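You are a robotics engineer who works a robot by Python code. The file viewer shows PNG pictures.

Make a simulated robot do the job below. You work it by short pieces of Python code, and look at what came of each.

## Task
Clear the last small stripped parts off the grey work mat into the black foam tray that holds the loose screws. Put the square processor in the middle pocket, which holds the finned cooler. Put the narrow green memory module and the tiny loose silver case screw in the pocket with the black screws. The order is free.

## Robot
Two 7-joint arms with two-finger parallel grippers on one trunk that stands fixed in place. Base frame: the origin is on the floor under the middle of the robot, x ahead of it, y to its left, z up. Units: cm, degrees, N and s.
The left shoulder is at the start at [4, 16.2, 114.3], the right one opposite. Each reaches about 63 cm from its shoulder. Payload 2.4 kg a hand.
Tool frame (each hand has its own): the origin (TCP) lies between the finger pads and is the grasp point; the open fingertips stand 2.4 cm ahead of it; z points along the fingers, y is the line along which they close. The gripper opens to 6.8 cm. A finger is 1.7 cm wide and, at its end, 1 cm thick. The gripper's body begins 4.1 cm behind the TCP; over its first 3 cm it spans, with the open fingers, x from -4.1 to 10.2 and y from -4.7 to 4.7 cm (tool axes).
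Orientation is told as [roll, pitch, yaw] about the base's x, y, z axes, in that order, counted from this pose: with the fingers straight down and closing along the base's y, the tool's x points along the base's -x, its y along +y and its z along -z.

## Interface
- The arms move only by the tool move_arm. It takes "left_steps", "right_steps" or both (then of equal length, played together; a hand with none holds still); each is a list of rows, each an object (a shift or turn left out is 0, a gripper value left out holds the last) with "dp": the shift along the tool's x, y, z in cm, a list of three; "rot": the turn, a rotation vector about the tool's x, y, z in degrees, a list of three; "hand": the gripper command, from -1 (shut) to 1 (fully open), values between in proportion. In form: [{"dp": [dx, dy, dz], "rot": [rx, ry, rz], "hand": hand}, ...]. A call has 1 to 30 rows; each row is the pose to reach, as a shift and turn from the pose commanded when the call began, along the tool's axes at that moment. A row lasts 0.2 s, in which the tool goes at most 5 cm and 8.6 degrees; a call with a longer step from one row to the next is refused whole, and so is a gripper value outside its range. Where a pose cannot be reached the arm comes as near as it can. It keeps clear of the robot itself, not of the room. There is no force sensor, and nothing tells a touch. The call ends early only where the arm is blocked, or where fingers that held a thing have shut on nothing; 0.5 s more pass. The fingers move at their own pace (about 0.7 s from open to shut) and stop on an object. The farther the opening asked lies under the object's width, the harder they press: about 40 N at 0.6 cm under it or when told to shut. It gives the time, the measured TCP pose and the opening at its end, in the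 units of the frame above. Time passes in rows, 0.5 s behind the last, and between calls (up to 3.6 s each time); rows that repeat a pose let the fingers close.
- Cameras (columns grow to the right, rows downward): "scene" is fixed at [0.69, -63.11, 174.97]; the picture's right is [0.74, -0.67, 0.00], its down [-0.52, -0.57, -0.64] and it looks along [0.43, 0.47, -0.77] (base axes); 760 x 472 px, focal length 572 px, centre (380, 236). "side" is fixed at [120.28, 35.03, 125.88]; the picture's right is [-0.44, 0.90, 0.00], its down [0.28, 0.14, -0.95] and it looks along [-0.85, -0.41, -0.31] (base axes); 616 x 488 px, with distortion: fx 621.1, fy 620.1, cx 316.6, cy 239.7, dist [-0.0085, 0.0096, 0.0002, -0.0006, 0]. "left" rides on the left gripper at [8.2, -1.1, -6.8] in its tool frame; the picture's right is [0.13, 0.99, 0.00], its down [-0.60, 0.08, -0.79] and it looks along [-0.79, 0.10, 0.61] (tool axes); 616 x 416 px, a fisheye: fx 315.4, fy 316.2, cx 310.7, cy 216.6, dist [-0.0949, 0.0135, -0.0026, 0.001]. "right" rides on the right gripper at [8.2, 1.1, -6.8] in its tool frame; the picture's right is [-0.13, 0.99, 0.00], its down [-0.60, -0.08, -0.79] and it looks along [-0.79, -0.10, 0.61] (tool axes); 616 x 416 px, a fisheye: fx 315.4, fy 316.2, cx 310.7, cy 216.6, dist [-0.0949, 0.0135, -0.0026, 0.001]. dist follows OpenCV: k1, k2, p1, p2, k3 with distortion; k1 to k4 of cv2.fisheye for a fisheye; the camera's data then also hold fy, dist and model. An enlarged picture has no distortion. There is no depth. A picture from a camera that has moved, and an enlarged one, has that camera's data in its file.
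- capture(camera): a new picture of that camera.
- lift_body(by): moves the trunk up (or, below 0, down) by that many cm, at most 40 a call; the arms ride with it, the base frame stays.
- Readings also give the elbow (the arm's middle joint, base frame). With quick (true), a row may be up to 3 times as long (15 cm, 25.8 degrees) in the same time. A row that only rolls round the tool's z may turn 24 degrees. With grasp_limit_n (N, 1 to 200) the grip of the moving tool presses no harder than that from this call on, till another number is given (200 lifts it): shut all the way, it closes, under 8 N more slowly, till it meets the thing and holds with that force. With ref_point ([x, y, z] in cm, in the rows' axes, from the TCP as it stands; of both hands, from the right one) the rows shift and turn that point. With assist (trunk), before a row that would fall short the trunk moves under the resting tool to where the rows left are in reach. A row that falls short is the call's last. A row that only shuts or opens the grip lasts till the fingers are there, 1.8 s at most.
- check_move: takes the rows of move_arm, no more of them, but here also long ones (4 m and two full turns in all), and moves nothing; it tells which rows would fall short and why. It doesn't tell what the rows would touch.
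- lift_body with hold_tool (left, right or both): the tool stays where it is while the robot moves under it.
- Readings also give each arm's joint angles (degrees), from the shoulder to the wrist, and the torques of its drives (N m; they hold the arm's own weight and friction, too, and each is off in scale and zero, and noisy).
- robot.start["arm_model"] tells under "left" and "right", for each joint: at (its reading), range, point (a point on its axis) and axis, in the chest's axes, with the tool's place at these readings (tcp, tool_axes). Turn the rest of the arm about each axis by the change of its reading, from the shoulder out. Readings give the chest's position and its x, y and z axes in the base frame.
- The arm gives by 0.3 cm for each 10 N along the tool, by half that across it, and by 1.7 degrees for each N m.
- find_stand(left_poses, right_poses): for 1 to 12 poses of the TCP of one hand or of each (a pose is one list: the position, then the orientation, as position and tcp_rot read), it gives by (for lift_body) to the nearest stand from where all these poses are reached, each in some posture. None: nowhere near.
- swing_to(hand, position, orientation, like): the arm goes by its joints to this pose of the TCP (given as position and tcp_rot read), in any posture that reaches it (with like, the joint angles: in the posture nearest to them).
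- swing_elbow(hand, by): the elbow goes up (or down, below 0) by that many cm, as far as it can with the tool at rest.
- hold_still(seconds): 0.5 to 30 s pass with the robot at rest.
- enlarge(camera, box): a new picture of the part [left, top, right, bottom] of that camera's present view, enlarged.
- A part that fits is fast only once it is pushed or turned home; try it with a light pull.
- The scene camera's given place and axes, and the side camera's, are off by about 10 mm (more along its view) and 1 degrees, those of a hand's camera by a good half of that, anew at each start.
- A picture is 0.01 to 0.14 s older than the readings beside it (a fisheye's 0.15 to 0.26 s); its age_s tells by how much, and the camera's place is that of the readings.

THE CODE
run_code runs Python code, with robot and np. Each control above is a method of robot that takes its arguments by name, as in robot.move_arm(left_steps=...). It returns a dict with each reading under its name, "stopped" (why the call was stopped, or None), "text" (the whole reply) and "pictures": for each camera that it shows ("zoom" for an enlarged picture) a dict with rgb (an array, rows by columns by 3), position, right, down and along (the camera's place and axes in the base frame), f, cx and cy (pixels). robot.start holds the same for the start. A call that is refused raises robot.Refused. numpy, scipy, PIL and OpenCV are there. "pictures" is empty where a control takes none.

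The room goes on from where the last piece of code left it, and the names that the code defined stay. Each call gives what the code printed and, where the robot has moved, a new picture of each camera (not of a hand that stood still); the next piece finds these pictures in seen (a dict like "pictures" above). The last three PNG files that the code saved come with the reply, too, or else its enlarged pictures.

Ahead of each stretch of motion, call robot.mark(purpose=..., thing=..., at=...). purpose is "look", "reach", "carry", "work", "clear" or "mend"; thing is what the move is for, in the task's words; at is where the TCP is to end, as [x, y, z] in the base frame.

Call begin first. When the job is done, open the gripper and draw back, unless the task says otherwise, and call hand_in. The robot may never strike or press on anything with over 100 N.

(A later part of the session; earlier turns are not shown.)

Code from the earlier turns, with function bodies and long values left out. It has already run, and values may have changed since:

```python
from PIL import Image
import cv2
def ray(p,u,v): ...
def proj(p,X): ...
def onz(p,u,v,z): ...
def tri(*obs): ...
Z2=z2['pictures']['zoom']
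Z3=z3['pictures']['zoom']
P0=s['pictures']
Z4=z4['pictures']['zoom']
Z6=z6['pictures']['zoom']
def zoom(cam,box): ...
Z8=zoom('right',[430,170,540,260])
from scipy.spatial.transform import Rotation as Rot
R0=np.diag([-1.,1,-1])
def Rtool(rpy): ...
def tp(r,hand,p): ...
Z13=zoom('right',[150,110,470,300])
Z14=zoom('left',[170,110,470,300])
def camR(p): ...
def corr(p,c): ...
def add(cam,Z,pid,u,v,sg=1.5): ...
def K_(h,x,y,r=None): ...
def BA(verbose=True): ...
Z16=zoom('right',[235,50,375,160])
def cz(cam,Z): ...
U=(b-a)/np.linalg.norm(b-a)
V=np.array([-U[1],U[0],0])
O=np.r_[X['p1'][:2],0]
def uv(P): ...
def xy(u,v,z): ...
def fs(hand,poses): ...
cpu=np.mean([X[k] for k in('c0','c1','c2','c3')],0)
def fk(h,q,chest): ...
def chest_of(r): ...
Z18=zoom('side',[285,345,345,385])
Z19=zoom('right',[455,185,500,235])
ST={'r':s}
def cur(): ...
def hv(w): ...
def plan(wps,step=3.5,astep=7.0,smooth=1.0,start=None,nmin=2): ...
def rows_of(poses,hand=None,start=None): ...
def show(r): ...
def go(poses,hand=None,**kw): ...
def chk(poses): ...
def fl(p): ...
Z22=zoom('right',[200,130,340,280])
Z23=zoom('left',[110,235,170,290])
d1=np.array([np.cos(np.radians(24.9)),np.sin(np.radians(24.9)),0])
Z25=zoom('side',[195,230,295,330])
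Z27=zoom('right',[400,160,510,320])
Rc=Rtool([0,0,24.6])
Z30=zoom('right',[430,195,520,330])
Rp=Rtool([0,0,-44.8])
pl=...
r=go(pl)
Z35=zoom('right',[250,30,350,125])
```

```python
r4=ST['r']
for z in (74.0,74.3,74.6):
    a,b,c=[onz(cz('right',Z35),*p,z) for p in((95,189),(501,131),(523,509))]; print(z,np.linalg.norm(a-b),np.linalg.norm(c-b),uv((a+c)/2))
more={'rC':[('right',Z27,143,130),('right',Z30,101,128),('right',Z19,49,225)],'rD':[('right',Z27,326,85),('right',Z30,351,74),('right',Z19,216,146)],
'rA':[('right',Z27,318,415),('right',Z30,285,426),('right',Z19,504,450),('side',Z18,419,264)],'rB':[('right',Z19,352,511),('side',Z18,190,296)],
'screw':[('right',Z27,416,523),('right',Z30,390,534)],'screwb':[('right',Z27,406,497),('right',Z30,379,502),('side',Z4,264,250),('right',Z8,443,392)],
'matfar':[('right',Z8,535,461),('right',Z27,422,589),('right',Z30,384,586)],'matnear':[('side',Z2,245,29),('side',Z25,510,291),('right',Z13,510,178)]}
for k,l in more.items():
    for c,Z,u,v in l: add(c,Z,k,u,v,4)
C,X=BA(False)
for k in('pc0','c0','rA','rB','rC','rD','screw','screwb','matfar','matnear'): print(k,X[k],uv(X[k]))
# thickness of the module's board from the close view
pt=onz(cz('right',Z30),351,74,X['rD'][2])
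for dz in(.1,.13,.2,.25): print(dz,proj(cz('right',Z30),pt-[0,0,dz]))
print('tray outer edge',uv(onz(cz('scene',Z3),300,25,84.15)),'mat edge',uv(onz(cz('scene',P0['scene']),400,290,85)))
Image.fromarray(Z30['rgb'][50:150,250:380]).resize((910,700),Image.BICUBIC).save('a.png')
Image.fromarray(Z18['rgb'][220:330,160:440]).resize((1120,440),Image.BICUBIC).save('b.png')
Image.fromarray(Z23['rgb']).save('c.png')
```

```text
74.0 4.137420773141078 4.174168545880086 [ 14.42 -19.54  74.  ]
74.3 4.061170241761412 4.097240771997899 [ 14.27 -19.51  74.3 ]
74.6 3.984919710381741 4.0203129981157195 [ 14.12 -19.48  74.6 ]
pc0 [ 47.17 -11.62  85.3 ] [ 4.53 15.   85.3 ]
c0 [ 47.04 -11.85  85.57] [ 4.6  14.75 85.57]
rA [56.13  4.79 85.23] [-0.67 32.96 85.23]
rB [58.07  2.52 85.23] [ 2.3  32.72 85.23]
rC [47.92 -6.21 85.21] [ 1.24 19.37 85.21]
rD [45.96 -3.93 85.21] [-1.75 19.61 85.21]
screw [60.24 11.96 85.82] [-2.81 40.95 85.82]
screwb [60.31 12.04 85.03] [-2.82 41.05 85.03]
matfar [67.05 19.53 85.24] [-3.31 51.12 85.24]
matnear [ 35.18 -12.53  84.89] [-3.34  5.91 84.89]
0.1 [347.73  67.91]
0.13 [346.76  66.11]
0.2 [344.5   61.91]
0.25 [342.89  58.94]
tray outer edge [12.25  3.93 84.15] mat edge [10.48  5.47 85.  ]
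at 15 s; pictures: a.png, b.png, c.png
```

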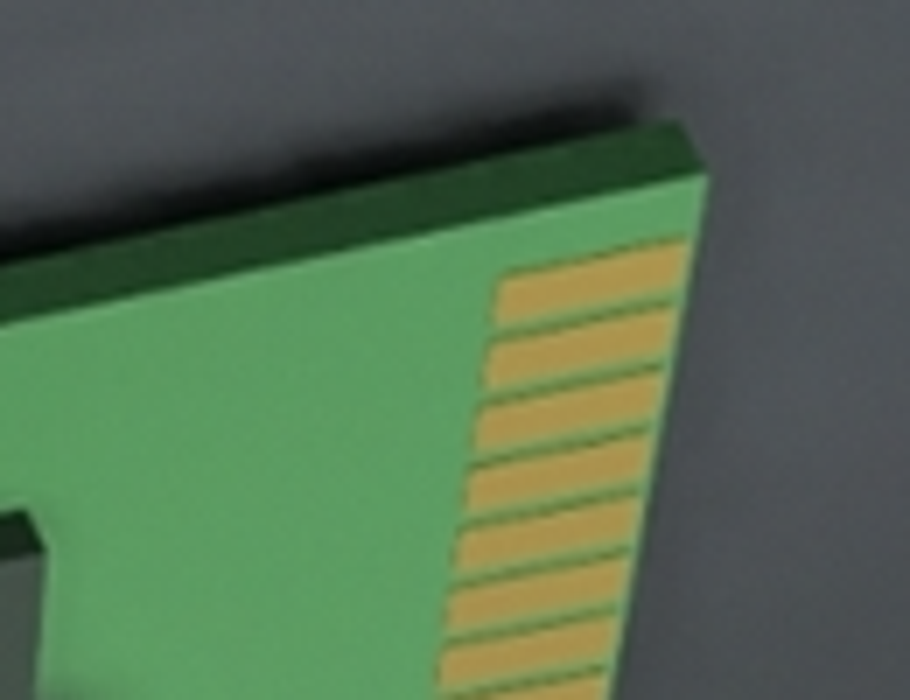

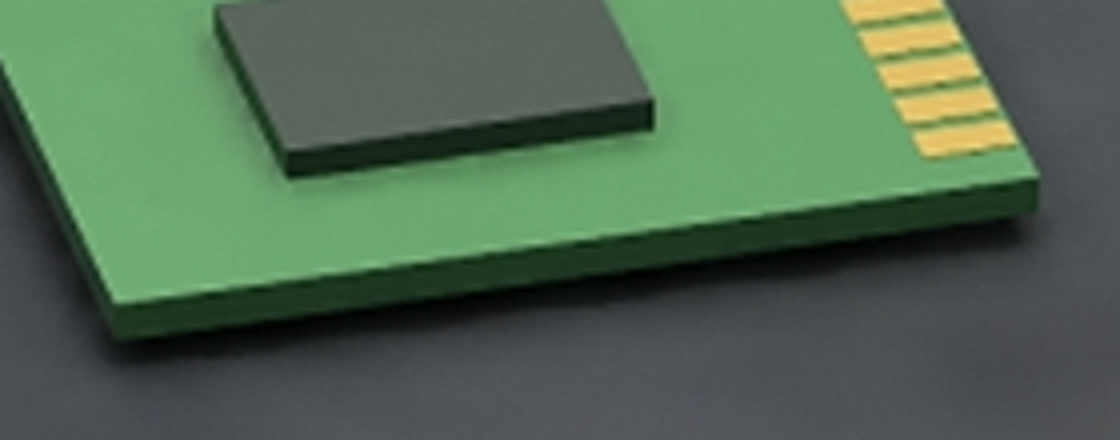

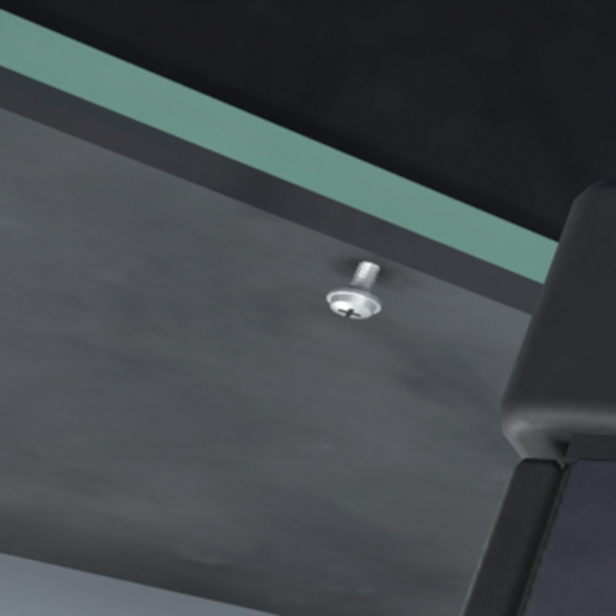

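```python
print('pocket3 rim',uv(onz(cz('right',Z6),106,129,84.15)),uv(onz(cz('right',Z6),106,300,84.15)),uv(onz(cz('right',Z6),0,52,84.15)))
for px in ((183,148),(192,232)):
    o,d=ray(cz('side',P0['side']),*px)
    for vv in(-29,-38): t=(vv-(o-O)@V)/(d@V); print(px,uv(o+t*d))
ram=np.mean([X[k] for k in('rA','rB','rC','rD')],0)
d=(X['rA']-X['rD'])+(X['rB']-X['rC']); ra=np.degrees(np.arctan2(d[1],d[0])); dr=np.array([np.cos(np.radians(ra)),np.sin(np.radians(ra)),0]); print(ram,ra)
Rr=Rtool([0,0,ra])
for e in (1.5,2,2.5,3):
    Gr=np.r_[ram[:2],87.45]-e*dr
    pl=plan([(xy(14,-19.4,92.5),Rp),(xy(11,-13,93),Rtool([0,0,-36])),(Gr+[0,0,4.5]-3*dr,Rr),(Gr+[0,0,2.5],Rr),(Gr,Rr)],step=4,astep=7.5)
    print(e,end=' ');chk(pl)
```

```text
pocket3 rim [  3.59 -29.66  84.15] [ 14.4  -29.54  84.15] [  3.42 -33.74  84.15]
(183, 148) [  7.98 -29.   104.14]
(183, 148) [  6.9  -38.   102.59]
(192, 232) [  7.43 -29.    85.97]
(192, 232) [  6.31 -38.    83.15]
[52.02 -0.71 85.22] 40.63743303936089
1.5 18 right hand would fall short: row 17, 18 (row 17: the arm is stretched; short by 1.8 cm and 0.0 degrees; no clear posture reaches the last pose from here; it does with the tool turned by [20.0, -23.0, 0.0] degrees about the base axes; with assist the robot looks for a place from which the rows are in reach)
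2 18 right hand would fall short: row 18 (row 18: the arm is stretched; short by 1.0 cm and 0.0 degrees; the last pose is in reach with the trunk moved by -5.0 cm; with assist the robot looks for a place from which the rows are in reach)
2.5 18 every row is in reach
3 18 every row is in reach
at 15 s; pictures: scene, side
```

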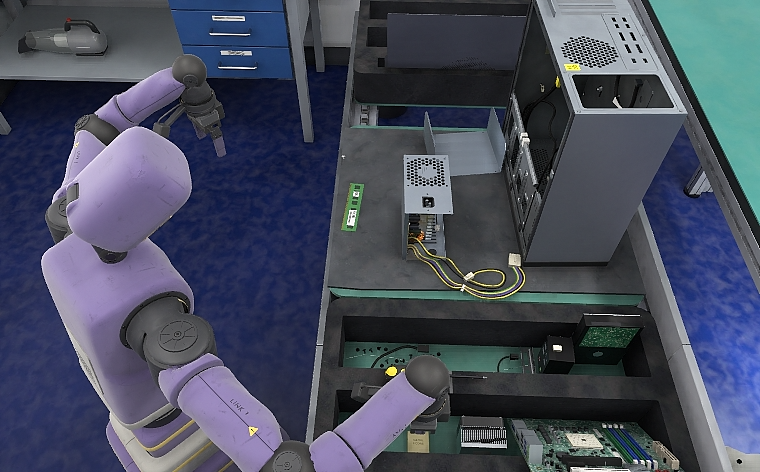

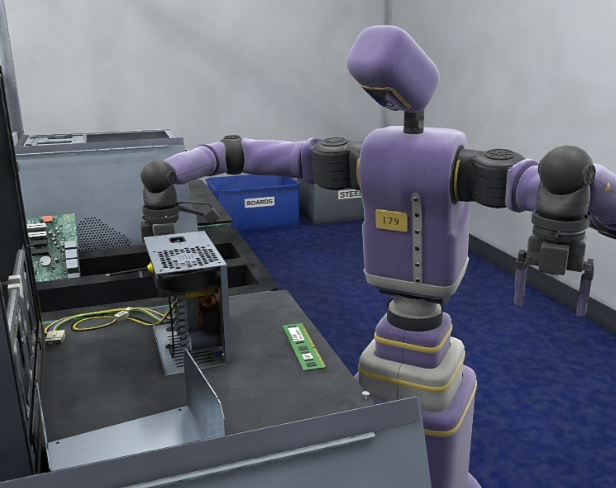

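```python
Gr=np.r_[ram[:2],87.45]-3.0*dr
robot.mark(purpose='reach',thing='narrow green memory module',at=fl(Gr))
pl=plan([(xy(14,-19.4,92.5),Rp),(xy(11,-13,93),Rtool([0,0,-36])),(Gr+[0,0,4.5]-3*dr,Rr),(Gr+[0,0,2.0],Rr)],step=3.8,astep=7.3)
r=go(pl,hand=lambda i,n: hv(4.3) if i>=2 else None)
r5=r
Z38=zoom('right',[180,0,440,300]); Z39=zoom('side',[260,290,350,380])
for k in('rA','rB','rC','rD'): print(k,proj(cz('right',Z38),X[k]))
```

```text
{'stopped': None, 'time': 18.8, 'right_position': [50.15, -2.45, 89.44], 'right_tcp_rot': [-0.1, 0.1, 40.6], 'right_gripper_width': 4.25, 'right_joint angles': [104.3, -3.5, -81.4, 29.1, 84.7, -97.9, -8.1], 'right_joint torques': [11.04, 0.6, 1.58, 0.6, 0.0, 0.03, 0.05], 'right_elbow': [29.71, -12.21, 103.52], 'chest position': [4.75, 0.31, 101.46]} uv [ 0.18 23.61 89.44]
right [180, 0, 440, 300] 1.53 times; it has an f, cx and cy of its own (616, 616, 3)
side [260, 290, 350, 380] 5.41 times; it has an f, cx and cy of its own (488, 616, 3)
rA [367.59 521.03]
rB [296.   525.31]
rC [196.19 175.96]
rD [345.56 154.86]
at 19 s; pictures: scene, right, side, 147_zoom.png, 148_zoom.png
```

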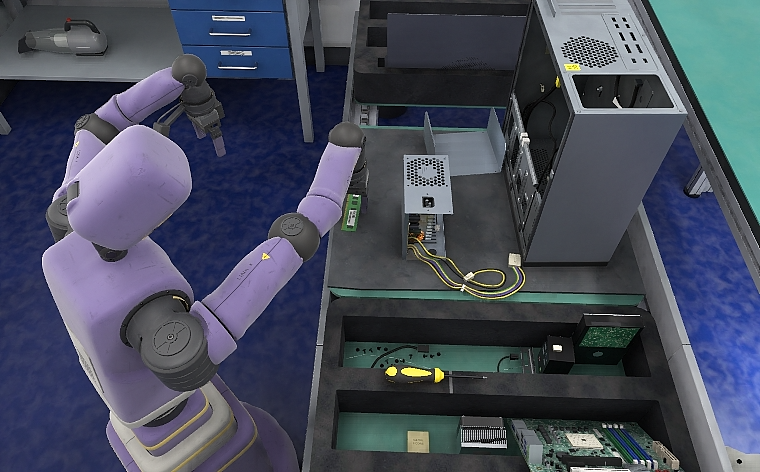

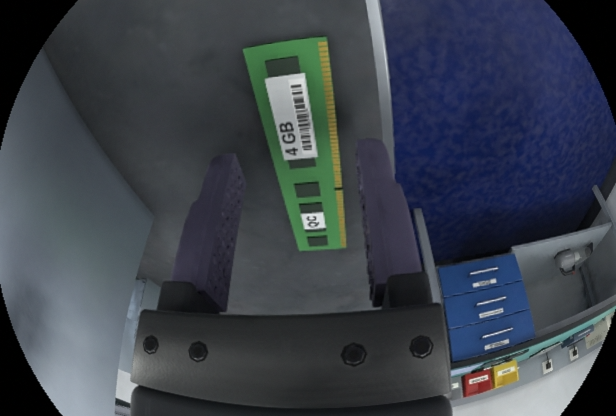

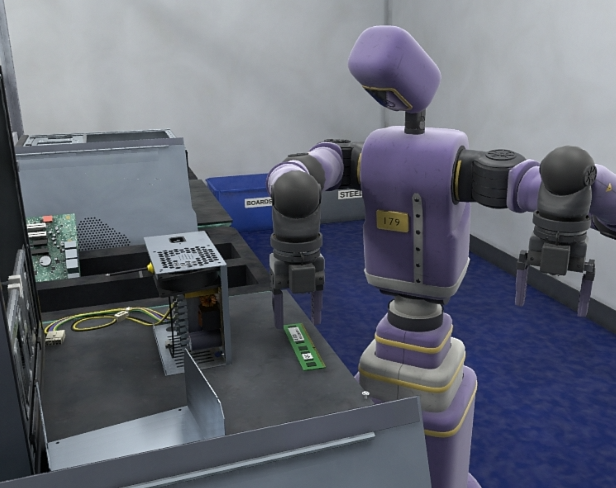

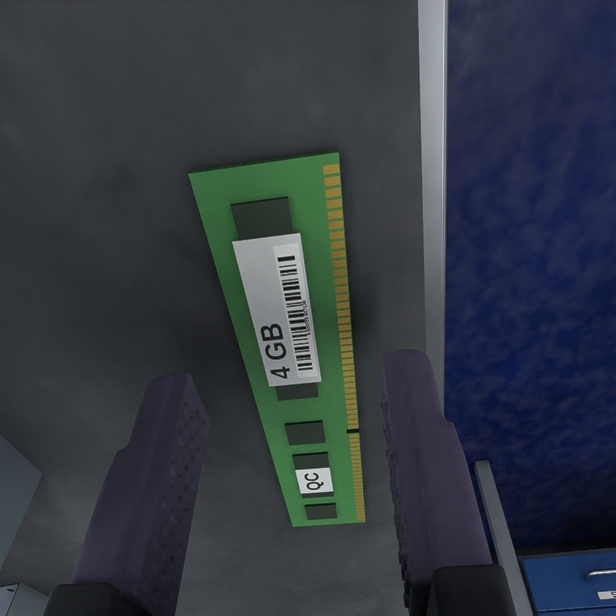

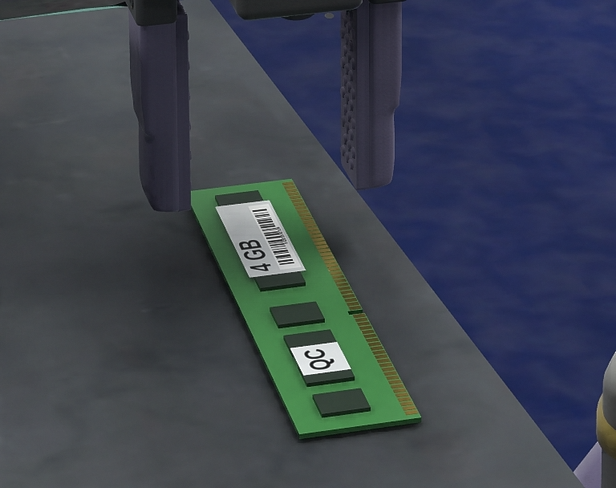

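```python
cs=[onz(cz('right',Z38),*p,85.22) for p in((365,522),(293,527),(189,174),(339,152))]
ram=np.mean(cs,0); d=(cs[0]-cs[3])+(cs[1]-cs[2]); ra2=np.degrees(np.arctan2(d[1],d[0])); print(ram,ra2,np.linalg.norm(cs[2]-cs[3]),np.linalg.norm(cs[0]-cs[3]))
Gr=np.r_[ram[:2],87.38]-2.7*dr
r=go(plan([(Gr,Rtool([0,0,ra2]))],step=1.0))
Z40=zoom('right',[220,100,400,220]); Z41=zoom('side',[270,310,335,362])
```

```text
[52.12 -0.79 85.22] 40.631552647145156 3.0114697394738754 13.541239262218195
{'stopped': None, 'time': 20.1, 'right_position': [49.92, -2.6, 87.37], 'right_tcp_rot': [-0.2, 0.0, 40.6], 'right_gripper_width': 4.26, 'right_joint angles': [101.1, -0.7, -81.6, 35.2, 83.7, -95.9, -4.9], 'right_joint torques': [10.51, -0.82, 1.97, 0.26, 0.17, 0.04, -0.01], 'right_elbow': [29.69, -13.15, 102.25], 'chest position': [4.73, 0.29, 101.46]} uv [ 0.12 23.34 87.37]
right [220, 100, 400, 220] 3.09 times; it has an f, cx and cy of its own (616, 616, 3)
side [270, 310, 335, 362] 9.37 times; it has an f, cx and cy of its own (488, 616, 3)
at 20 s; pictures: scene, right, side, 151_zoom.png, 152_zoom.png
```

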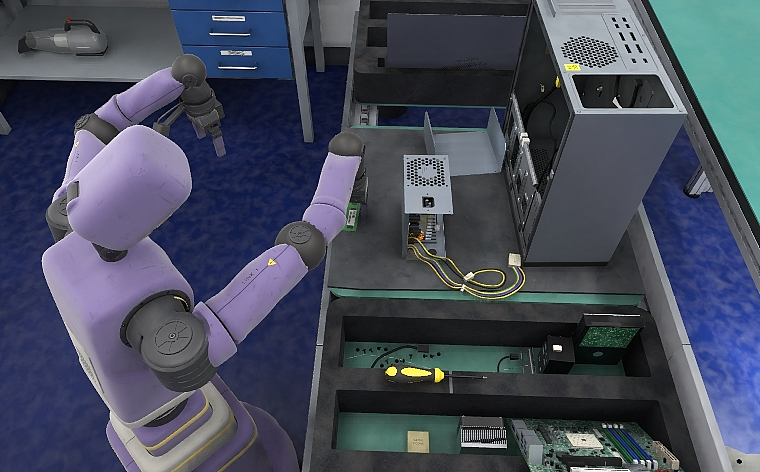

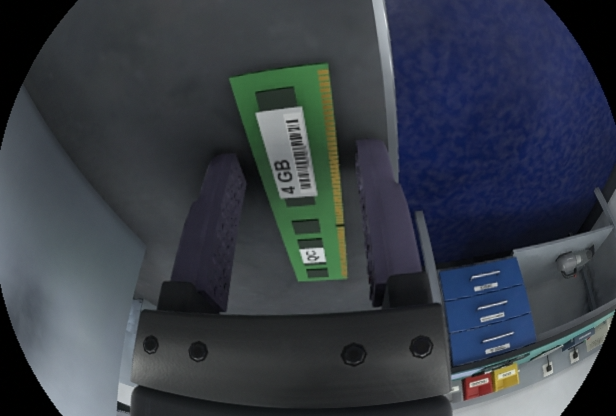

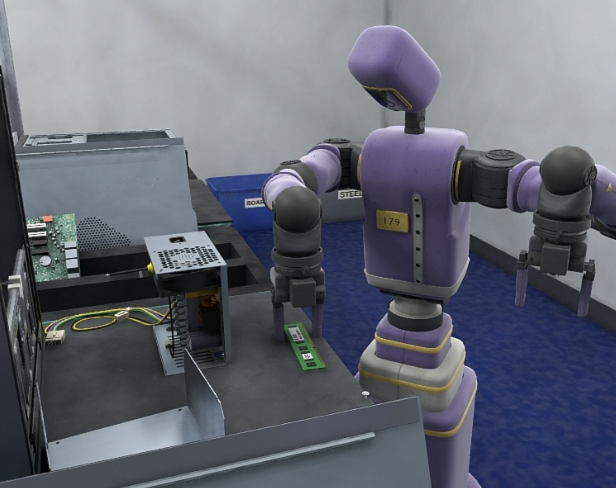

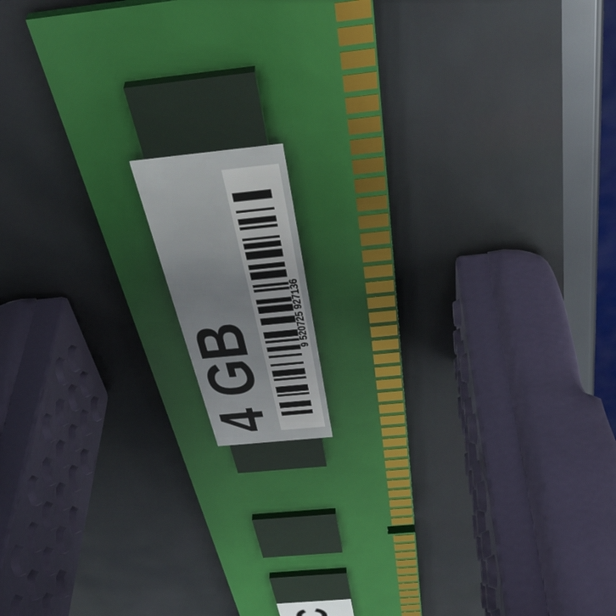

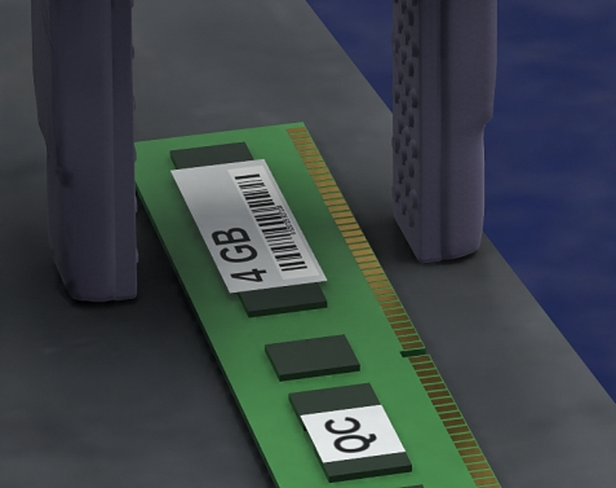

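```python
a,b=cz('right',Z40),cz('side',Z41)
print('pad corner',tri((a,108,395),(b,136,297)))
print('pad corner2',tri((a,456,255),(b,393,212)))
print('label',tri((a,217,446),(b,229,293)),tri((a,332,437),(b,327,281)),tri((a,130,161),(b,171,170)),tri((a,283,144),(b,263,160)))
print('pcb',tri((a,26,19),(b,134,143)),tri((a,415,533),(b,427,354)))
```

```text
pad corner (array([51.96, -3.71, 85.01]), [0.02, 0.02])
pad corner2 (array([47.83, -1.45, 85.  ]), [0.02, 0.02])
label (array([51.75, -2.23, 85.3 ]), [0.02, 0.02]) (array([50.78, -1.08, 85.29]), [0.02, 0.02]) (array([48.54, -4.96, 85.31]), [0.02, 0.02]) (array([47.59, -3.83, 85.29]), [0.01, 0.01])
pcb (array([47.78, -6.18, 85.21]), [0.14, 0.14]) (array([51.97,  1.21, 85.18]), [0.0, 0.0])
at 20 s; pictures: none, as the robot has not moved
```

```python
r=robot.move_arm(right_steps=[{'dp':[0,0,.04],'hand':hv(3.7)},{'dp':[0,0,.04],'hand':-1}],grasp_limit_n=8); show(r)
BOX=[215,50,385,290]
Za=zoom('right',BOX)
if 2.6<r['right_gripper_width']<3.1:
    robot.mark(purpose='carry',thing='narrow green memory module',at=fl(xy(20,-5.3,76.7)))
    p0,Rr0=cur()
    r=go(plan([(p0+[0,0,.9]-.3*dr,Rr0),(xy(3.5,4.4,88.3),Rr0)],step=3.0,smooth=.4))
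    Zb=zoom('right',BOX); Zc=zoom('side',[200,270,310,350])
```

```text
{'stopped': None, 'time': 21.7, 'right_position': [49.91, -2.6, 87.36], 'right_tcp_rot': [-0.1, 0.1, 40.7], 'right_gripper_width': 2.96, 'right_joint angles': [101.0, -0.8, -81.4, 34.6, 83.8, -95.9, -5.5], 'right_joint torques': [9.0, 0.17, 1.26, -0.07, -0.08, -0.05, 0.01], 'right_elbow': [29.69, -13.15, 102.25], 'chest position': [4.66, 0.17, 101.34]} uv [ 0.12 23.34 87.36]
right [215, 50, 385, 290] 2.22 times; it has an f, cx and cy of its own (616, 616, 3)
{'stopped': None, 'time': 24.0, 'right_position': [38.78, -18.41, 88.09], 'right_tcp_rot': [-0.1, 0.1, 40.7], 'right_gripper_width': 2.94, 'right_joint angles': [97.1, 52.9, -78.0, 103.8, 90.9, -99.9, 10.1], 'right_joint torques': [8.49, -0.3, 3.58, -0.2, 0.1, -0.1, 0.02], 'right_elbow': [22.71, -33.97, 100.89], 'chest position': [4.71, 0.04, 101.34]} uv [ 3.36  4.27 88.09]
right [215, 50, 385, 290] 2.22 times; it has an f, cx and cy of its own (616, 616, 3)
side [200, 270, 310, 350] 5.60 times; it has an f, cx and cy of its own (488, 616, 3)
at 24 s; pictures: scene, right, side, 155_zoom.png, 157_zoom.png, 158_zoom.png
```

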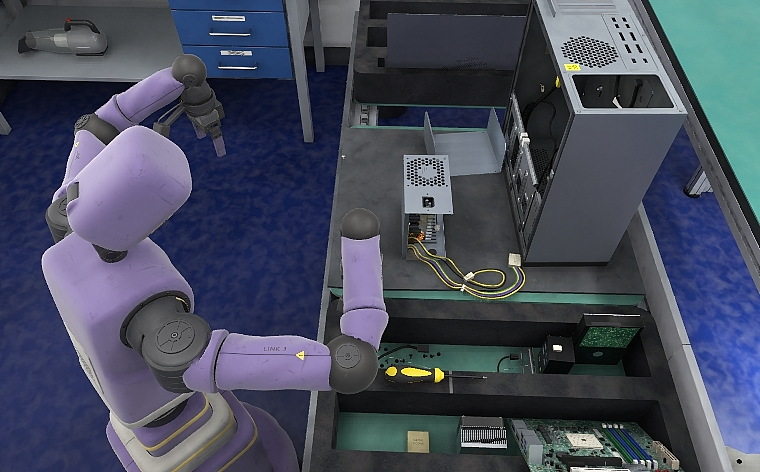

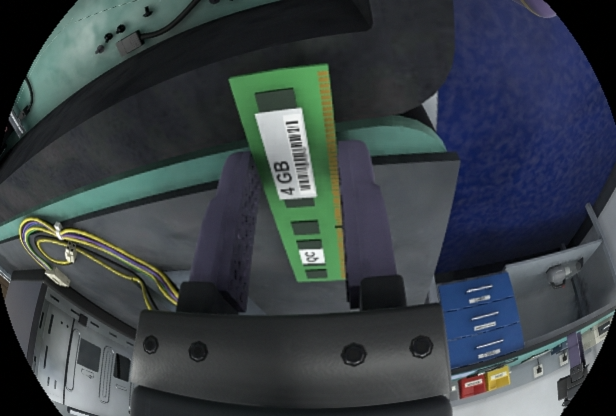

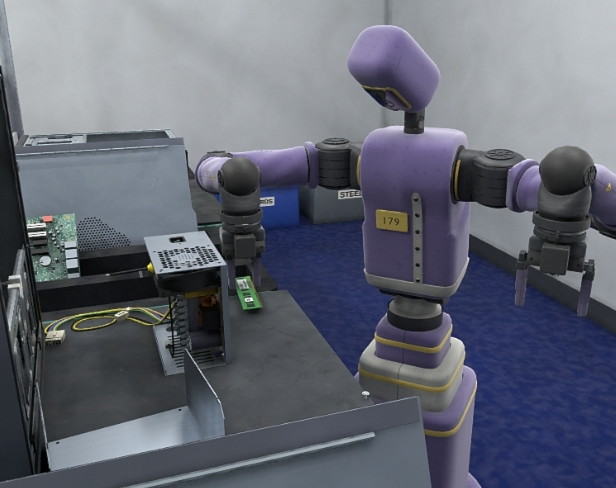

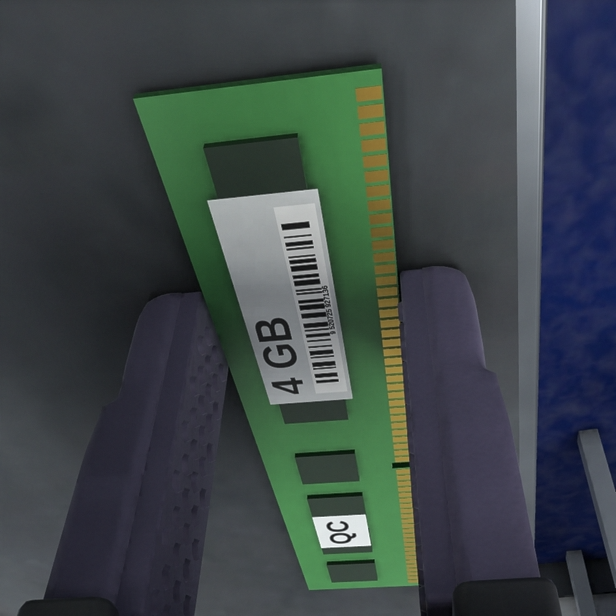

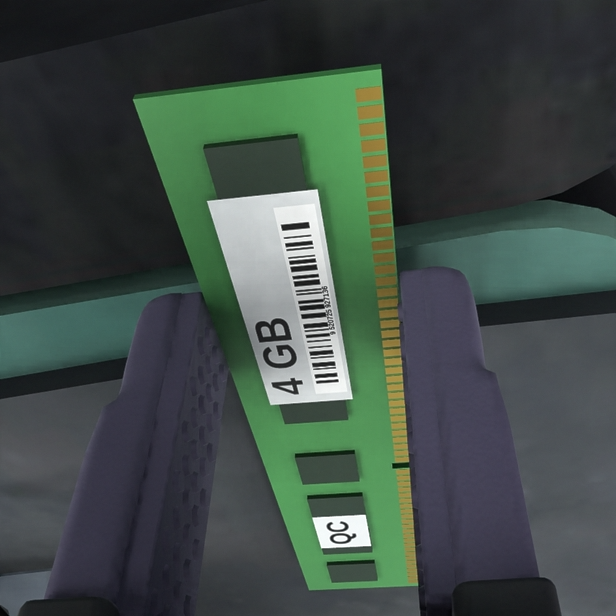

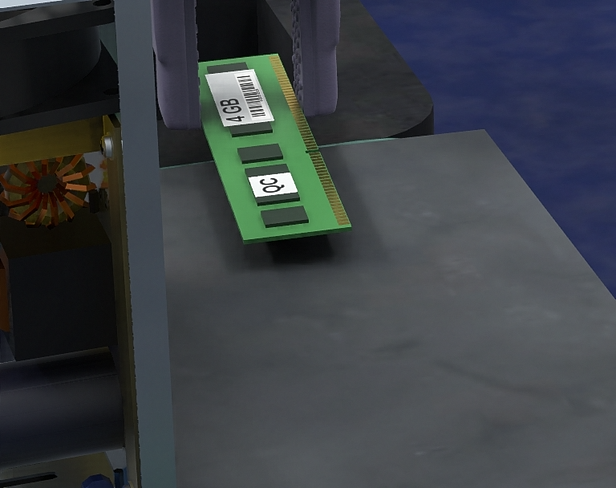

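```python
Zd=zoom('right',BOX)
def g(Z): return cv2.cvtColor(Z['rgb'],cv2.COLOR_RGB2GRAY).astype(np.float32)
for nm,(x0,y0,x1,y1) in dict(label=(255,300,340,400),qc=(312,510,372,550),chip=(195,125,320,210),gold=(350,85,378,180)).items():
    for Zx in(Zb,Zd):
        w=np.eye(2,3,dtype=np.float32); cc,w=cv2.findTransformECC(g(Za)[y0:y1,x0:x1],g(Zx)[y0:y1,x0:x1],w,cv2.MOTION_TRANSLATION); print(nm,w[:,2],end=' ')
    print()
def ortho(Z,ur,vr,z,sc=20):
    us=np.arange(ur[0],ur[1],1/sc);vs=np.arange(vr[1],vr[0],-1/sc)
    uu,vv=np.meshgrid(us,vs);P=O+uu[...,None]*U+vv[...,None]*V+np.array([0,0,z])
    c=(P-Z['position'])@camR(Z)
    im=cv2.remap(Z['rgb'],(Z['cx']+Z['f']*c[...,0]/c[...,2]).astype(np.float32),(Z['cy']+Z['f']*c[...,1]/c[...,2]).astype(np.float32),cv2.INTER_LINEAR)
    for u in range(int(ur[0]),int(ur[1])):
        if u%5==0: x=int((u-ur[0])*sc);cv2.line(im,(x,0),(x,im.shape[0]),(255,80,80),1);cv2.putText(im,str(u),(x+2,12),0,.4,(255,255,0))
    for v in range(int(vr[0]),int(vr[1])):
        if v%5==0: y=int((vr[1]-v)*sc);cv2.line(im,(0,y),(im.shape[1],y),(255,80,80),1);cv2.putText(im,str(v),(2,y-2),0,.4,(255,255,0))
    return im
Image.fromarray(np.vstack([ortho(cz('scene',Z3),(-2,42),(-12,2),74.3),ortho(cz('right',Z13),(-2,42),(-12,2),74.3),ortho(cz('right',Z22),(-2,42),(-12,2),74.3)])).save('o.png')
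```

```text
right [215, 50, 385, 290] 2.22 times; it has an f, cx and cy of its own (616, 616, 3)
label [-0.08  0.39] label [-0.07  0.4 ] 
qc [0.01 0.27] qc [0.02 0.27] 
chip [0.12 0.48] chip [0.13 0.48] 
Traceback (most recent call last):
  File "code25", line 6, in <module>
    w=np.eye(2,3,dtype=np.float32); cc,w=cv2.findTransformECC(g(Za)[y0:y1,x0:x1],g(Zx)[y0:y1,x0:x1],w,cv2.MOTION_TRANSLATION); print(nm,w[:,2],end=' ')
                                         ~~~~~~~~~~~~~~~~~~~~^^^^^^^^^^^^^^^^^^^^^^^^^^^^^^^^^^^^^^^^^^^^^^^^^^^^^^^^^^^^^^^^
cv2.error: OpenCV(4.12.0) /io/opencv/modules/video/src/ecc.cpp:589: error: (-7:Iterations do not converge) The algorithm stopped before its convergence. The correlation is going to be minimized. Images may be uncorrelated or non-overlapped in function 'findTransformECC'
at 24 s; pictures: 160_zoom.png
```

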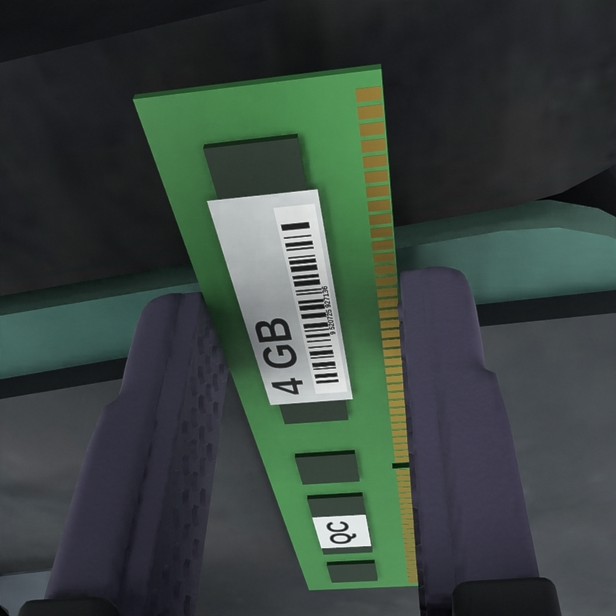

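```python
def ortho(Z,ur,vr,z,sc=20):
    us=np.arange(ur[0],ur[1],1/sc);vs=np.arange(vr[1],vr[0],-1/sc)
    uu,vv=np.meshgrid(us,vs);P=O+uu[...,None]*U+vv[...,None]*V+np.array([0,0,z])
    c=(P-Z['position'])@camR(Z)
    im=cv2.remap(Z['rgb'],(Z['cx']+Z['f']*c[...,0]/c[...,2]).astype(np.float32),(Z['cy']+Z['f']*c[...,1]/c[...,2]).astype(np.float32),cv2.INTER_LINEAR)
    for u in range(int(ur[0]),int(ur[1])):
        if u%5==0: x=int((u-ur[0])*sc);cv2.line(im,(x,0),(x,im.shape[0]),(255,80,80),1);cv2.putText(im,str(u),(x+2,12),0,.4,(255,255,0))
    for v in range(int(vr[0]),int(vr[1])):
        if v%5==0: y=int((vr[1]-v)*sc);cv2.line(im,(0,y),(im.shape[1],y),(255,80,80),1);cv2.putText(im,str(v),(2,y-2),0,.4,(255,255,0))
    return im
Image.fromarray(np.vstack([ortho(cz('scene',Z3),(-2,42),(-12,2),74.3),ortho(cz('right',Z13),(-2,42),(-12,2),74.3),ortho(cz('right',Z22),(-2,42),(-12,2),74.3)])).save('o.png')
```

```text
at 24 s; pictures: o.png
```

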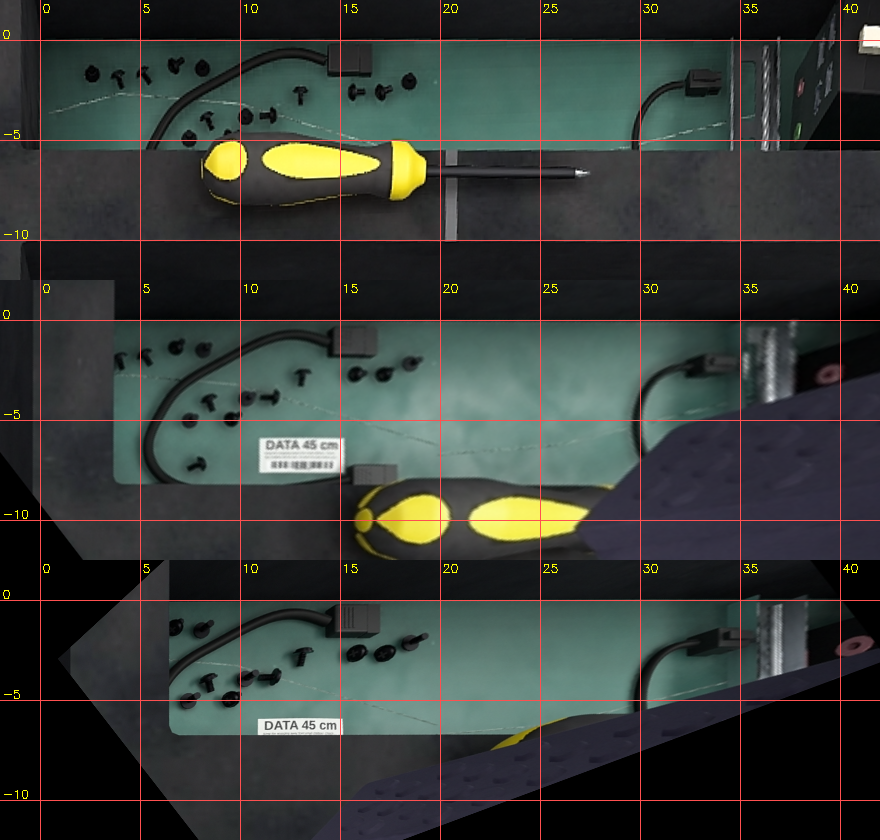

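```python
pl=plan([(xy(6,-3.5,88.8),Rtool([0,0,15])),(xy(14,-5.4,88.6),Rtool([0,0,-35])),(xy(19.3,-5.4,87.8),Rp),(xy(19.3,-5.4,78.0),Rp)],step=2.4,astep=6.0)
t=robot.check_move(right_steps=rows_of(pl))['text']; print(len(pl),t)
if 'every row' in t:
    r=go(pl)
    Z42=zoom('right',[160,20,450,300])
```

```text
21 every row is in reach
{'stopped': None, 'time': 29.2, 'right_position': [43.22, -36.58, 77.96], 'right_tcp_rot': [0.2, 0.1, -45.0], 'right_gripper_width': 2.94, 'right_joint angles': [85.4, 57.3, -82.3, 59.9, 85.8, -82.3, 47.4], 'right_joint torques': [8.65, 1.44, 3.19, -0.07, 0.11, -0.06, -0.03], 'right_elbow': [20.8, -34.97, 97.87], 'chest position': [4.62, -0.02, 101.41]} uv [19.31 -5.49 77.96]
right [160, 20, 450, 300] 1.53 times; it has an f, cx and cy of its own (616, 616, 3)
at 29 s; pictures: scene, right, side, 163_zoom.png
```

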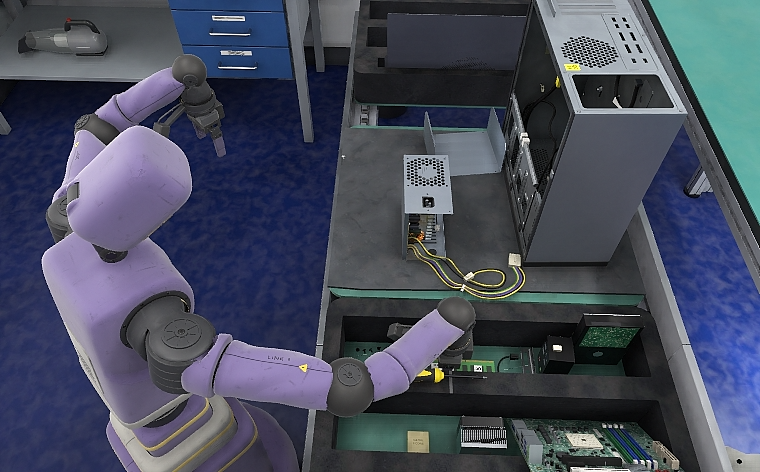

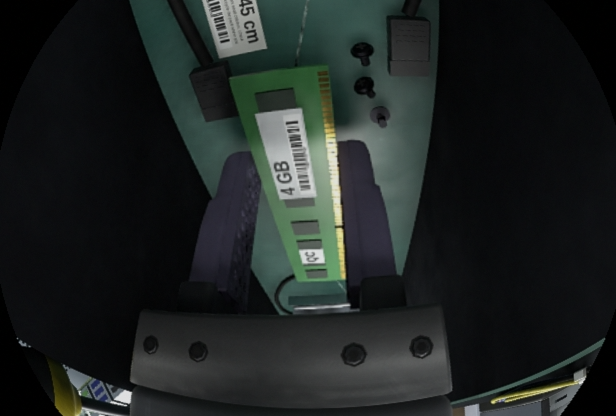

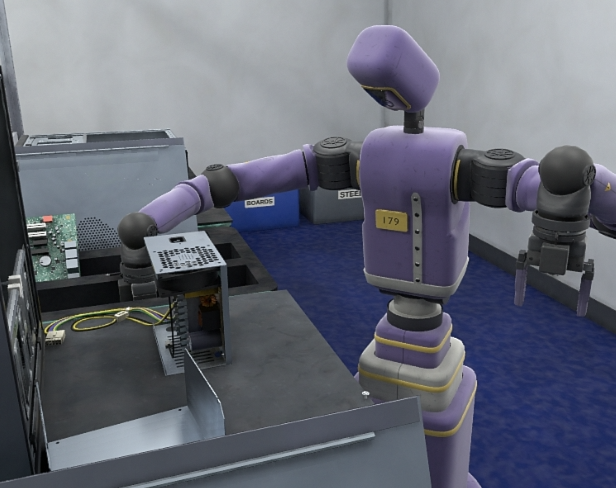

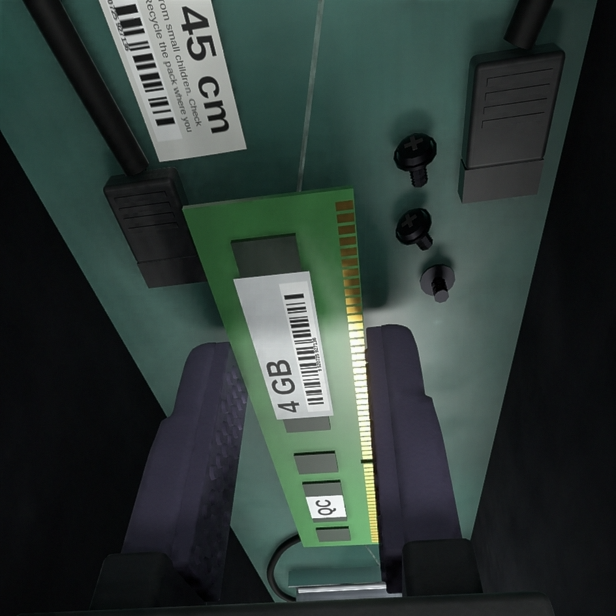

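```python
a=cz('right',Z42);b=cz('right',Z16)
for nm,p,q in[('label1',(246,149),(135,420)),('label2',(160,162),(98,394))]:
    t=tri((a,*p),(b,*q));print(nm,uv(t[0]),t[1])
print('screw',uv(onz(a,437,281,74.5)),'plug',uv(onz(a,176,169,74.9)),uv(onz(a,104,181,74.9)))
print('cable',uv(onz(a,295,538,74.4)),uv(onz(a,268,570,74.4)))
print('ram',[uv(onz(a,*p,75.79)) for p in((182,208),(354,190),(303,547),(379,543))])
print('walls',uv(onz(a,587,0,74.2)),uv(onz(a,468,540,74.2)),uv(onz(a,0,128,74.2)),uv(onz(a,165,418,74.2)))
```

```text
label1 [15.07 -5.91 74.35] [0.09, 0.09]
label2 [15.05 -7.59 74.25] [0.03, 0.03]
screw [18.19 -2.2  74.5 ] plug [14.95 -7.09 74.9 ] [14.98 -8.49 74.9 ]
cable [30.45 -7.7  74.4 ] [33.65 -9.64 74.4 ]
ram [array([15.25, -6.93, 75.79]), array([15.34, -3.92, 75.79]), array([28.56, -7.  , 75.79]), array([28.62, -4.04, 75.79])]
walls [13.69 -0.1  74.2 ] [32.07 -0.04 74.2 ] [ 14.11 -10.27  74.2 ] [ 22.23 -10.4   74.2 ]
at 29 s; pictures: none, as the robot has not moved
```

```python
pl=plan([(xy(19.7,-5.3,76.62),Rp)],step=.8)
rows=rows_of(pl); rows.append(dict(rows[-1],hand=hv(3.7)))
r=robot.move_arm(right_steps=rows); show(r)
Z43=zoom('right',[160,20,450,300])
```

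```text
{'stopped': None, 'time': 30.5, 'right_position': [43.68, -36.72, 76.58], 'right_tcp_rot': [0.2, 0.3, -44.5], 'right_gripper_width': 3.73, 'right_joint angles': [83.8, 54.7, -82.2, 55.4, 85.8, -80.5, 44.8], 'right_joint torques': [8.5, 2.13, 2.92, 0.37, 0.09, -0.03, 0.04], 'right_elbow': [21.24, -34.38, 97.52], 'chest position': [4.63, -0.02, 101.41]} uv [19.74 -5.27 76.58]
right [160, 20, 450, 300] 1.53 times; it has an f, cx and cy of its own (616, 616, 3)
at 31 s; pictures: scene, right, side, 166_zoom.png
```

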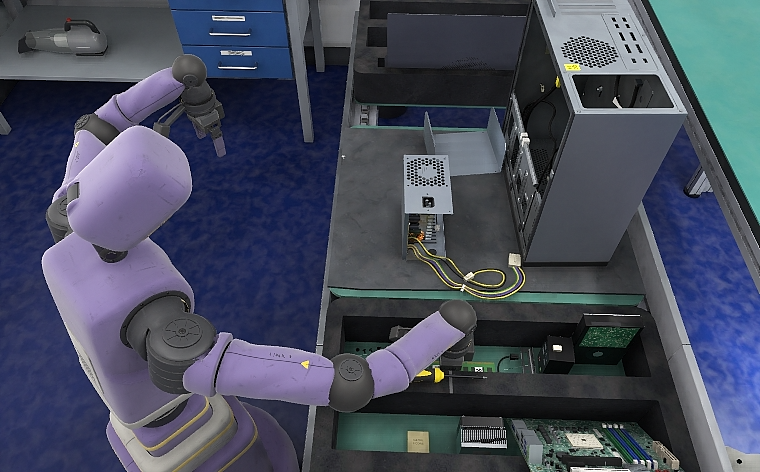

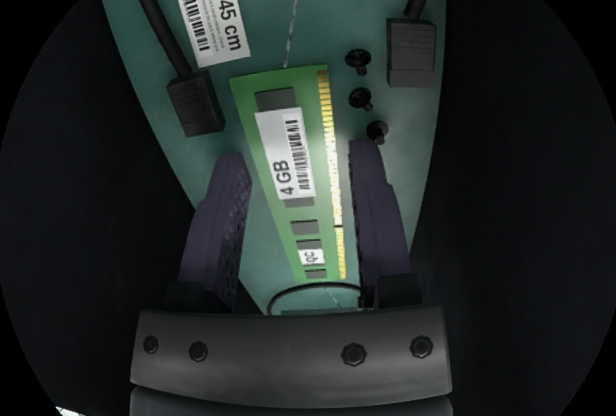

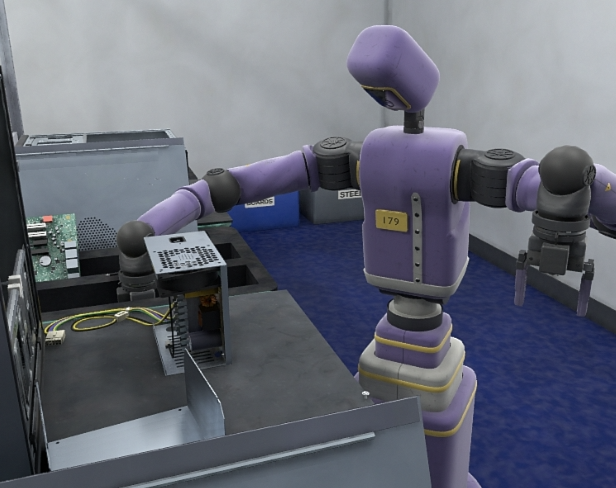

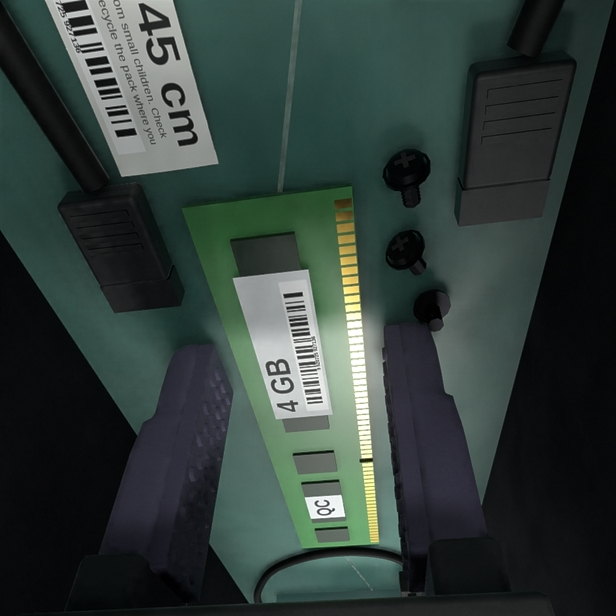

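```python
add('left',Z23,'screw',350,313,4); add('left',Z23,'screwb',368,267,4)
C,X=BA(False); print(X['screw'],X['screwb'])
# edge of the green board under the mat, and the rail
for nm,px in (('mat top',(300,221)),('green top',(300,186)),('green bottom',(300,135))):
    o,d=ray(cz('left',Z23),*px); t=(-3.33-(o-O)@U)/(d@U); print(nm,uv(o+t*d))
print('edge from above',uv(onz(cz('right',Z38),423,250,84.96)))
o,d=ray(cz('right',Z38),446,250); o2,d2=ray(cz('left',Z14),280,250)
for z in(70,73,76,79): print('rail',z,uv(o+d*(z-o[2])/d[2]),uv(o2+d2*(z-o2[2])/d2[2]))
print('bracket',uv(tri((cz('scene',P0['scene']),425,112),(cz('side',P0['side']),223,404))[0]))
def boxpts(x,y,z): return np.array([[a,b,c] for a in np.linspace(*x,3) for b in np.linspace(*y,3) for c in np.linspace(*z,3)])
PARTS={'fing':boxpts((-.85,.85),(-2.9,2.9),(-4,2.4)),'body':boxpts((-2.1,2.1),(-3.7,3.7),(-8,-4.1)),'motor':boxpts((-4.1,-2),(-1.7,1.7),(-8,-4.1)),'wrist':boxpts((-3.7,3.7),(-3.7,3.7),(-20,-8)),'cam':boxpts((7,11.4),(-.7,2.9),(-10,-5.2)),'arm':boxpts((3.6,8),(-.5,1.8),(-10.5,-7.5))}
BOXES={'mat':((-3.5,50),(4,53),(60,85)),'rim1':((-4.2,60),(0,4),(60,84.2)),'rim0':((-4.2,0),(-43,4),(60,84.2)),'div':((0,60),(-14.5,-10.2),(60,84.2)),'sd':((7.5,26),(-13.6,-10.4),(84,87.2)),'psu':((10.5,19.5),(12.5,27.8),(85,99)),'wires':((11,34),(5,14),(85,91)),'rail':((-10,0),(-90,90),(60,77))}
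def clear(p,R):
    out={}
    for n,Q in PARTS.items():
        W=p+Q@R.T; Wu=np.c_[(W-O)@U,(W-O)@V,W[:,2]]
        out[n]=min((round(float(np.linalg.norm(np.maximum(0,np.maximum(np.array(b)[:,0]-Wu,Wu-np.array(b)[:,1])),axis=1).min()),1),k) for k,b in BOXES.items())
    return out
Rs=Rtool([0,-61,25]); head=np.r_[(X['screw'][:2]+X['screwb'][:2])/2,85.62]
HT=np.array([.42,0,1.95])
Gs=head-Rs@HT; print('Gs',Gs,'low corner',Gs+Rs@np.array([.85,0,2.4]),clear(Gs,Rs))
Ps=Gs-2.0*Rs[:,2]+[0,0,1.0]
wps=[(xy(19.5,-5.2,89),Rp),(xy(12,-3,91),Rtool([0,-5,-25])),(xy(0,14,93),Rtool([0,-35,15])),(Ps-5*Rs[:,2]+[0,0,1],Rs),(Ps,Rs)]
chk(plan(wps+[(Gs,Rs)],step=3.8,astep=7.3))
pl=plan(wps,step=3.8,astep=7.3)
for p,R in pl: print(uv(p),clear(p,R))
```

```text
[60.21 11.93 85.83] [60.21 11.95 85.03]
mat top [-3.33 39.5  84.97]
green top [-3.33 39.29 84.43]
green bottom [-3.33 38.98 83.63]
edge from above [-3.2  21.99 84.96]
rail 70 [-6.25 30.52 70.  ] [-9.86 62.89 70.  ]
rail 73 [-5.74 28.83 73.  ] [-11.69  60.65  73.  ]
rail 76 [-5.24 27.14 76.  ] [-13.51  58.41  76.  ]
rail 79 [-4.73 25.45 79.  ] [-15.33  56.17  79.  ]
bracket [15.39 48.48 92.88]
Gs [58.85 11.3  86.93] low corner [60.38 12.01 85.03] {'fing': (0.0, 'mat'), 'body': (2.1, 'mat'), 'motor': (5.7, 'mat'), 'wrist': (2.6, 'mat'), 'cam': (1.9, 'mat'), 'arm': (2.7, 'mat')}
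23 every row is in reach
[19.72 -5.26 77.46] {'fing': (2.0, 'div'), 'body': (1.2, 'div'), 'motor': (3.2, 'div'), 'wrist': (1.4, 'sd'), 'cam': (2.4, 'rim1'), 'arm': (3.6, 'rim1')}
[19.67 -5.25 80.33] {'fing': (2.0, 'div'), 'body': (1.3, 'div'), 'motor': (3.3, 'div'), 'wrist': (1.8, 'sd'), 'cam': (2.7, 'rim1'), 'arm': (4.7, 'sd')}
[19.59 -5.23 84.08] {'fing': (2.1, 'div'), 'body': (1.8, 'sd'), 'motor': (3.6, 'sd'), 'wrist': (5.1, 'sd'), 'cam': (4.9, 'sd'), 'arm': (6.4, 'sd')}
[19.31 -5.14 87.58] {'fing': (2.4, 'div'), 'body': (4.7, 'sd'), 'motor': (5.7, 'sd'), 'wrist': (7.9, 'wires'), 'cam': (7.1, 'sd'), 'arm': (9.1, 'sd')}
[17.62 -4.65 89.43] {'fing': (2.8, 'sd'), 'body': (6.3, 'wires'), 'motor': (7.6, 'sd'), 'wrist': (8.6, 'wires'), 'cam': (8.2, 'wires'), 'arm': (10.1, 'wires')}
[15.03 -3.88 90.19] {'fing': (3.6, 'sd'), 'body': (6.0, 'wires'), 'motor': (7.3, 'wires'), 'wrist': (8.7, 'wires'), 'cam': (8.8, 'sd'), 'arm': (10.3, 'wires')}
[12.5  -2.87 90.84] {'fing': (4.2, 'rim1'), 'body': (5.6, 'wires'), 'motor': (6.7, 'wires'), 'wrist': (8.9, 'wires'), 'cam': (9.5, 'sd'), 'arm': (10.8, 'wires')}
[10.51 -0.86 91.25] {'fing': (2.8, 'wires'), 'body': (5.1, 'wires'), 'motor': (5.8, 'wires'), 'wrist': (8.9, 'wires'), 'cam': (10.5, 'rim0'), 'arm': (11.0, 'wires')}
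[ 8.76  1.59 91.54] {'fing': (2.6, 'wires'), 'body': (5.9, 'wires'), 'motor': (5.5, 'wires'), 'wrist': (7.4, 'psu'), 'cam': (9.8, 'rim0'), 'arm': (11.4, 'wires')}
[ 7.02  4.06 91.83] {'fing': (2.5, 'wires'), 'body': (6.3, 'wires'), 'motor': (6.0, 'wires'), 'wrist': (7.0, 'psu'), 'cam': (9.1, 'rim0'), 'arm': (11.7, 'wires')}
[ 5.27  6.53 92.12] {'fing': (2.6, 'wires'), 'body': (6.3, 'wires'), 'motor': (5.6, 'psu'), 'wrist': (7.8, 'psu'), 'cam': (8.5, 'rim0'), 'arm': (11.6, 'mat')}
[ 3.59  8.92 92.4 ] {'fing': (4.1, 'wires'), 'body': (7.3, 'psu'), 'motor': (5.5, 'psu'), 'wrist': (7.9, 'psu'), 'cam': (7.8, 'rim0'), 'arm': (10.9, 'mat')}
[ 1.85 11.39 92.69] {'fing': (5.1, 'mat'), 'body': (6.8, 'psu'), 'motor': (6.4, 'psu'), 'wrist': (7.7, 'psu'), 'cam': (7.2, 'mat'), 'arm': (10.2, 'mat')}
[ 0.23 14.06 92.91] {'fing': (5.4, 'mat'), 'body': (7.5, 'psu'), 'motor': (8.2, 'psu'), 'wrist': (8.4, 'psu'), 'cam': (6.1, 'mat'), 'arm': (9.6, 'mat')}
[-0.94 17.41 92.88] {'fing': (5.5, 'mat'), 'body': (8.6, 'psu'), 'motor': (9.6, 'psu'), 'wrist': (9.5, 'psu'), 'cam': (5.3, 'mat'), 'arm': (8.9, 'mat')}
[-1.94 21.02 92.76] {'fing': (5.4, 'mat'), 'body': (9.2, 'mat'), 'motor': (10.8, 'psu'), 'wrist': (10.6, 'psu'), 'cam': (4.7, 'mat'), 'arm': (8.1, 'mat')}
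[-2.94 24.64 92.64] {'fing': (5.4, 'mat'), 'body': (8.7, 'mat'), 'motor': (11.8, 'mat'), 'wrist': (10.1, 'mat'), 'cam': (4.4, 'mat'), 'arm': (7.4, 'mat')}
[-3.93 28.25 92.51] {'fing': (5.4, 'mat'), 'body': (8.2, 'mat'), 'motor': (11.5, 'mat'), 'wrist': (9.2, 'mat'), 'cam': (4.3, 'mat'), 'arm': (6.9, 'mat')}
[-4.85 31.84 92.3 ] {'fing': (5.3, 'mat'), 'body': (7.7, 'mat'), 'motor': (11.2, 'mat'), 'wrist': (8.4, 'mat'), 'cam': (4.5, 'mat'), 'arm': (6.5, 'mat')}
[-4.87 35.04 91.11] {'fing': (4.2, 'mat'), 'body': (6.3, 'mat'), 'motor': (9.9, 'mat'), 'wrist': (6.9, 'mat'), 'cam': (3.9, 'mat'), 'arm': (5.3, 'mat')}
[-4.18 37.21 89.44] {'fing': (2.5, 'mat'), 'body': (4.6, 'mat'), 'motor': (8.2, 'mat'), 'wrist': (5.1, 'mat'), 'cam': (2.9, 'mat'), 'arm': (4.0, 'mat')}
[-3.94 37.85 88.9 ] {'fing': (2.0, 'mat'), 'body': (4.1, 'mat'), 'motor': (7.6, 'mat'), 'wrist': (4.5, 'mat'), 'cam': (2.5, 'mat'), 'arm': (3.6, 'mat')}
at 31 s; pictures: scene, side
```

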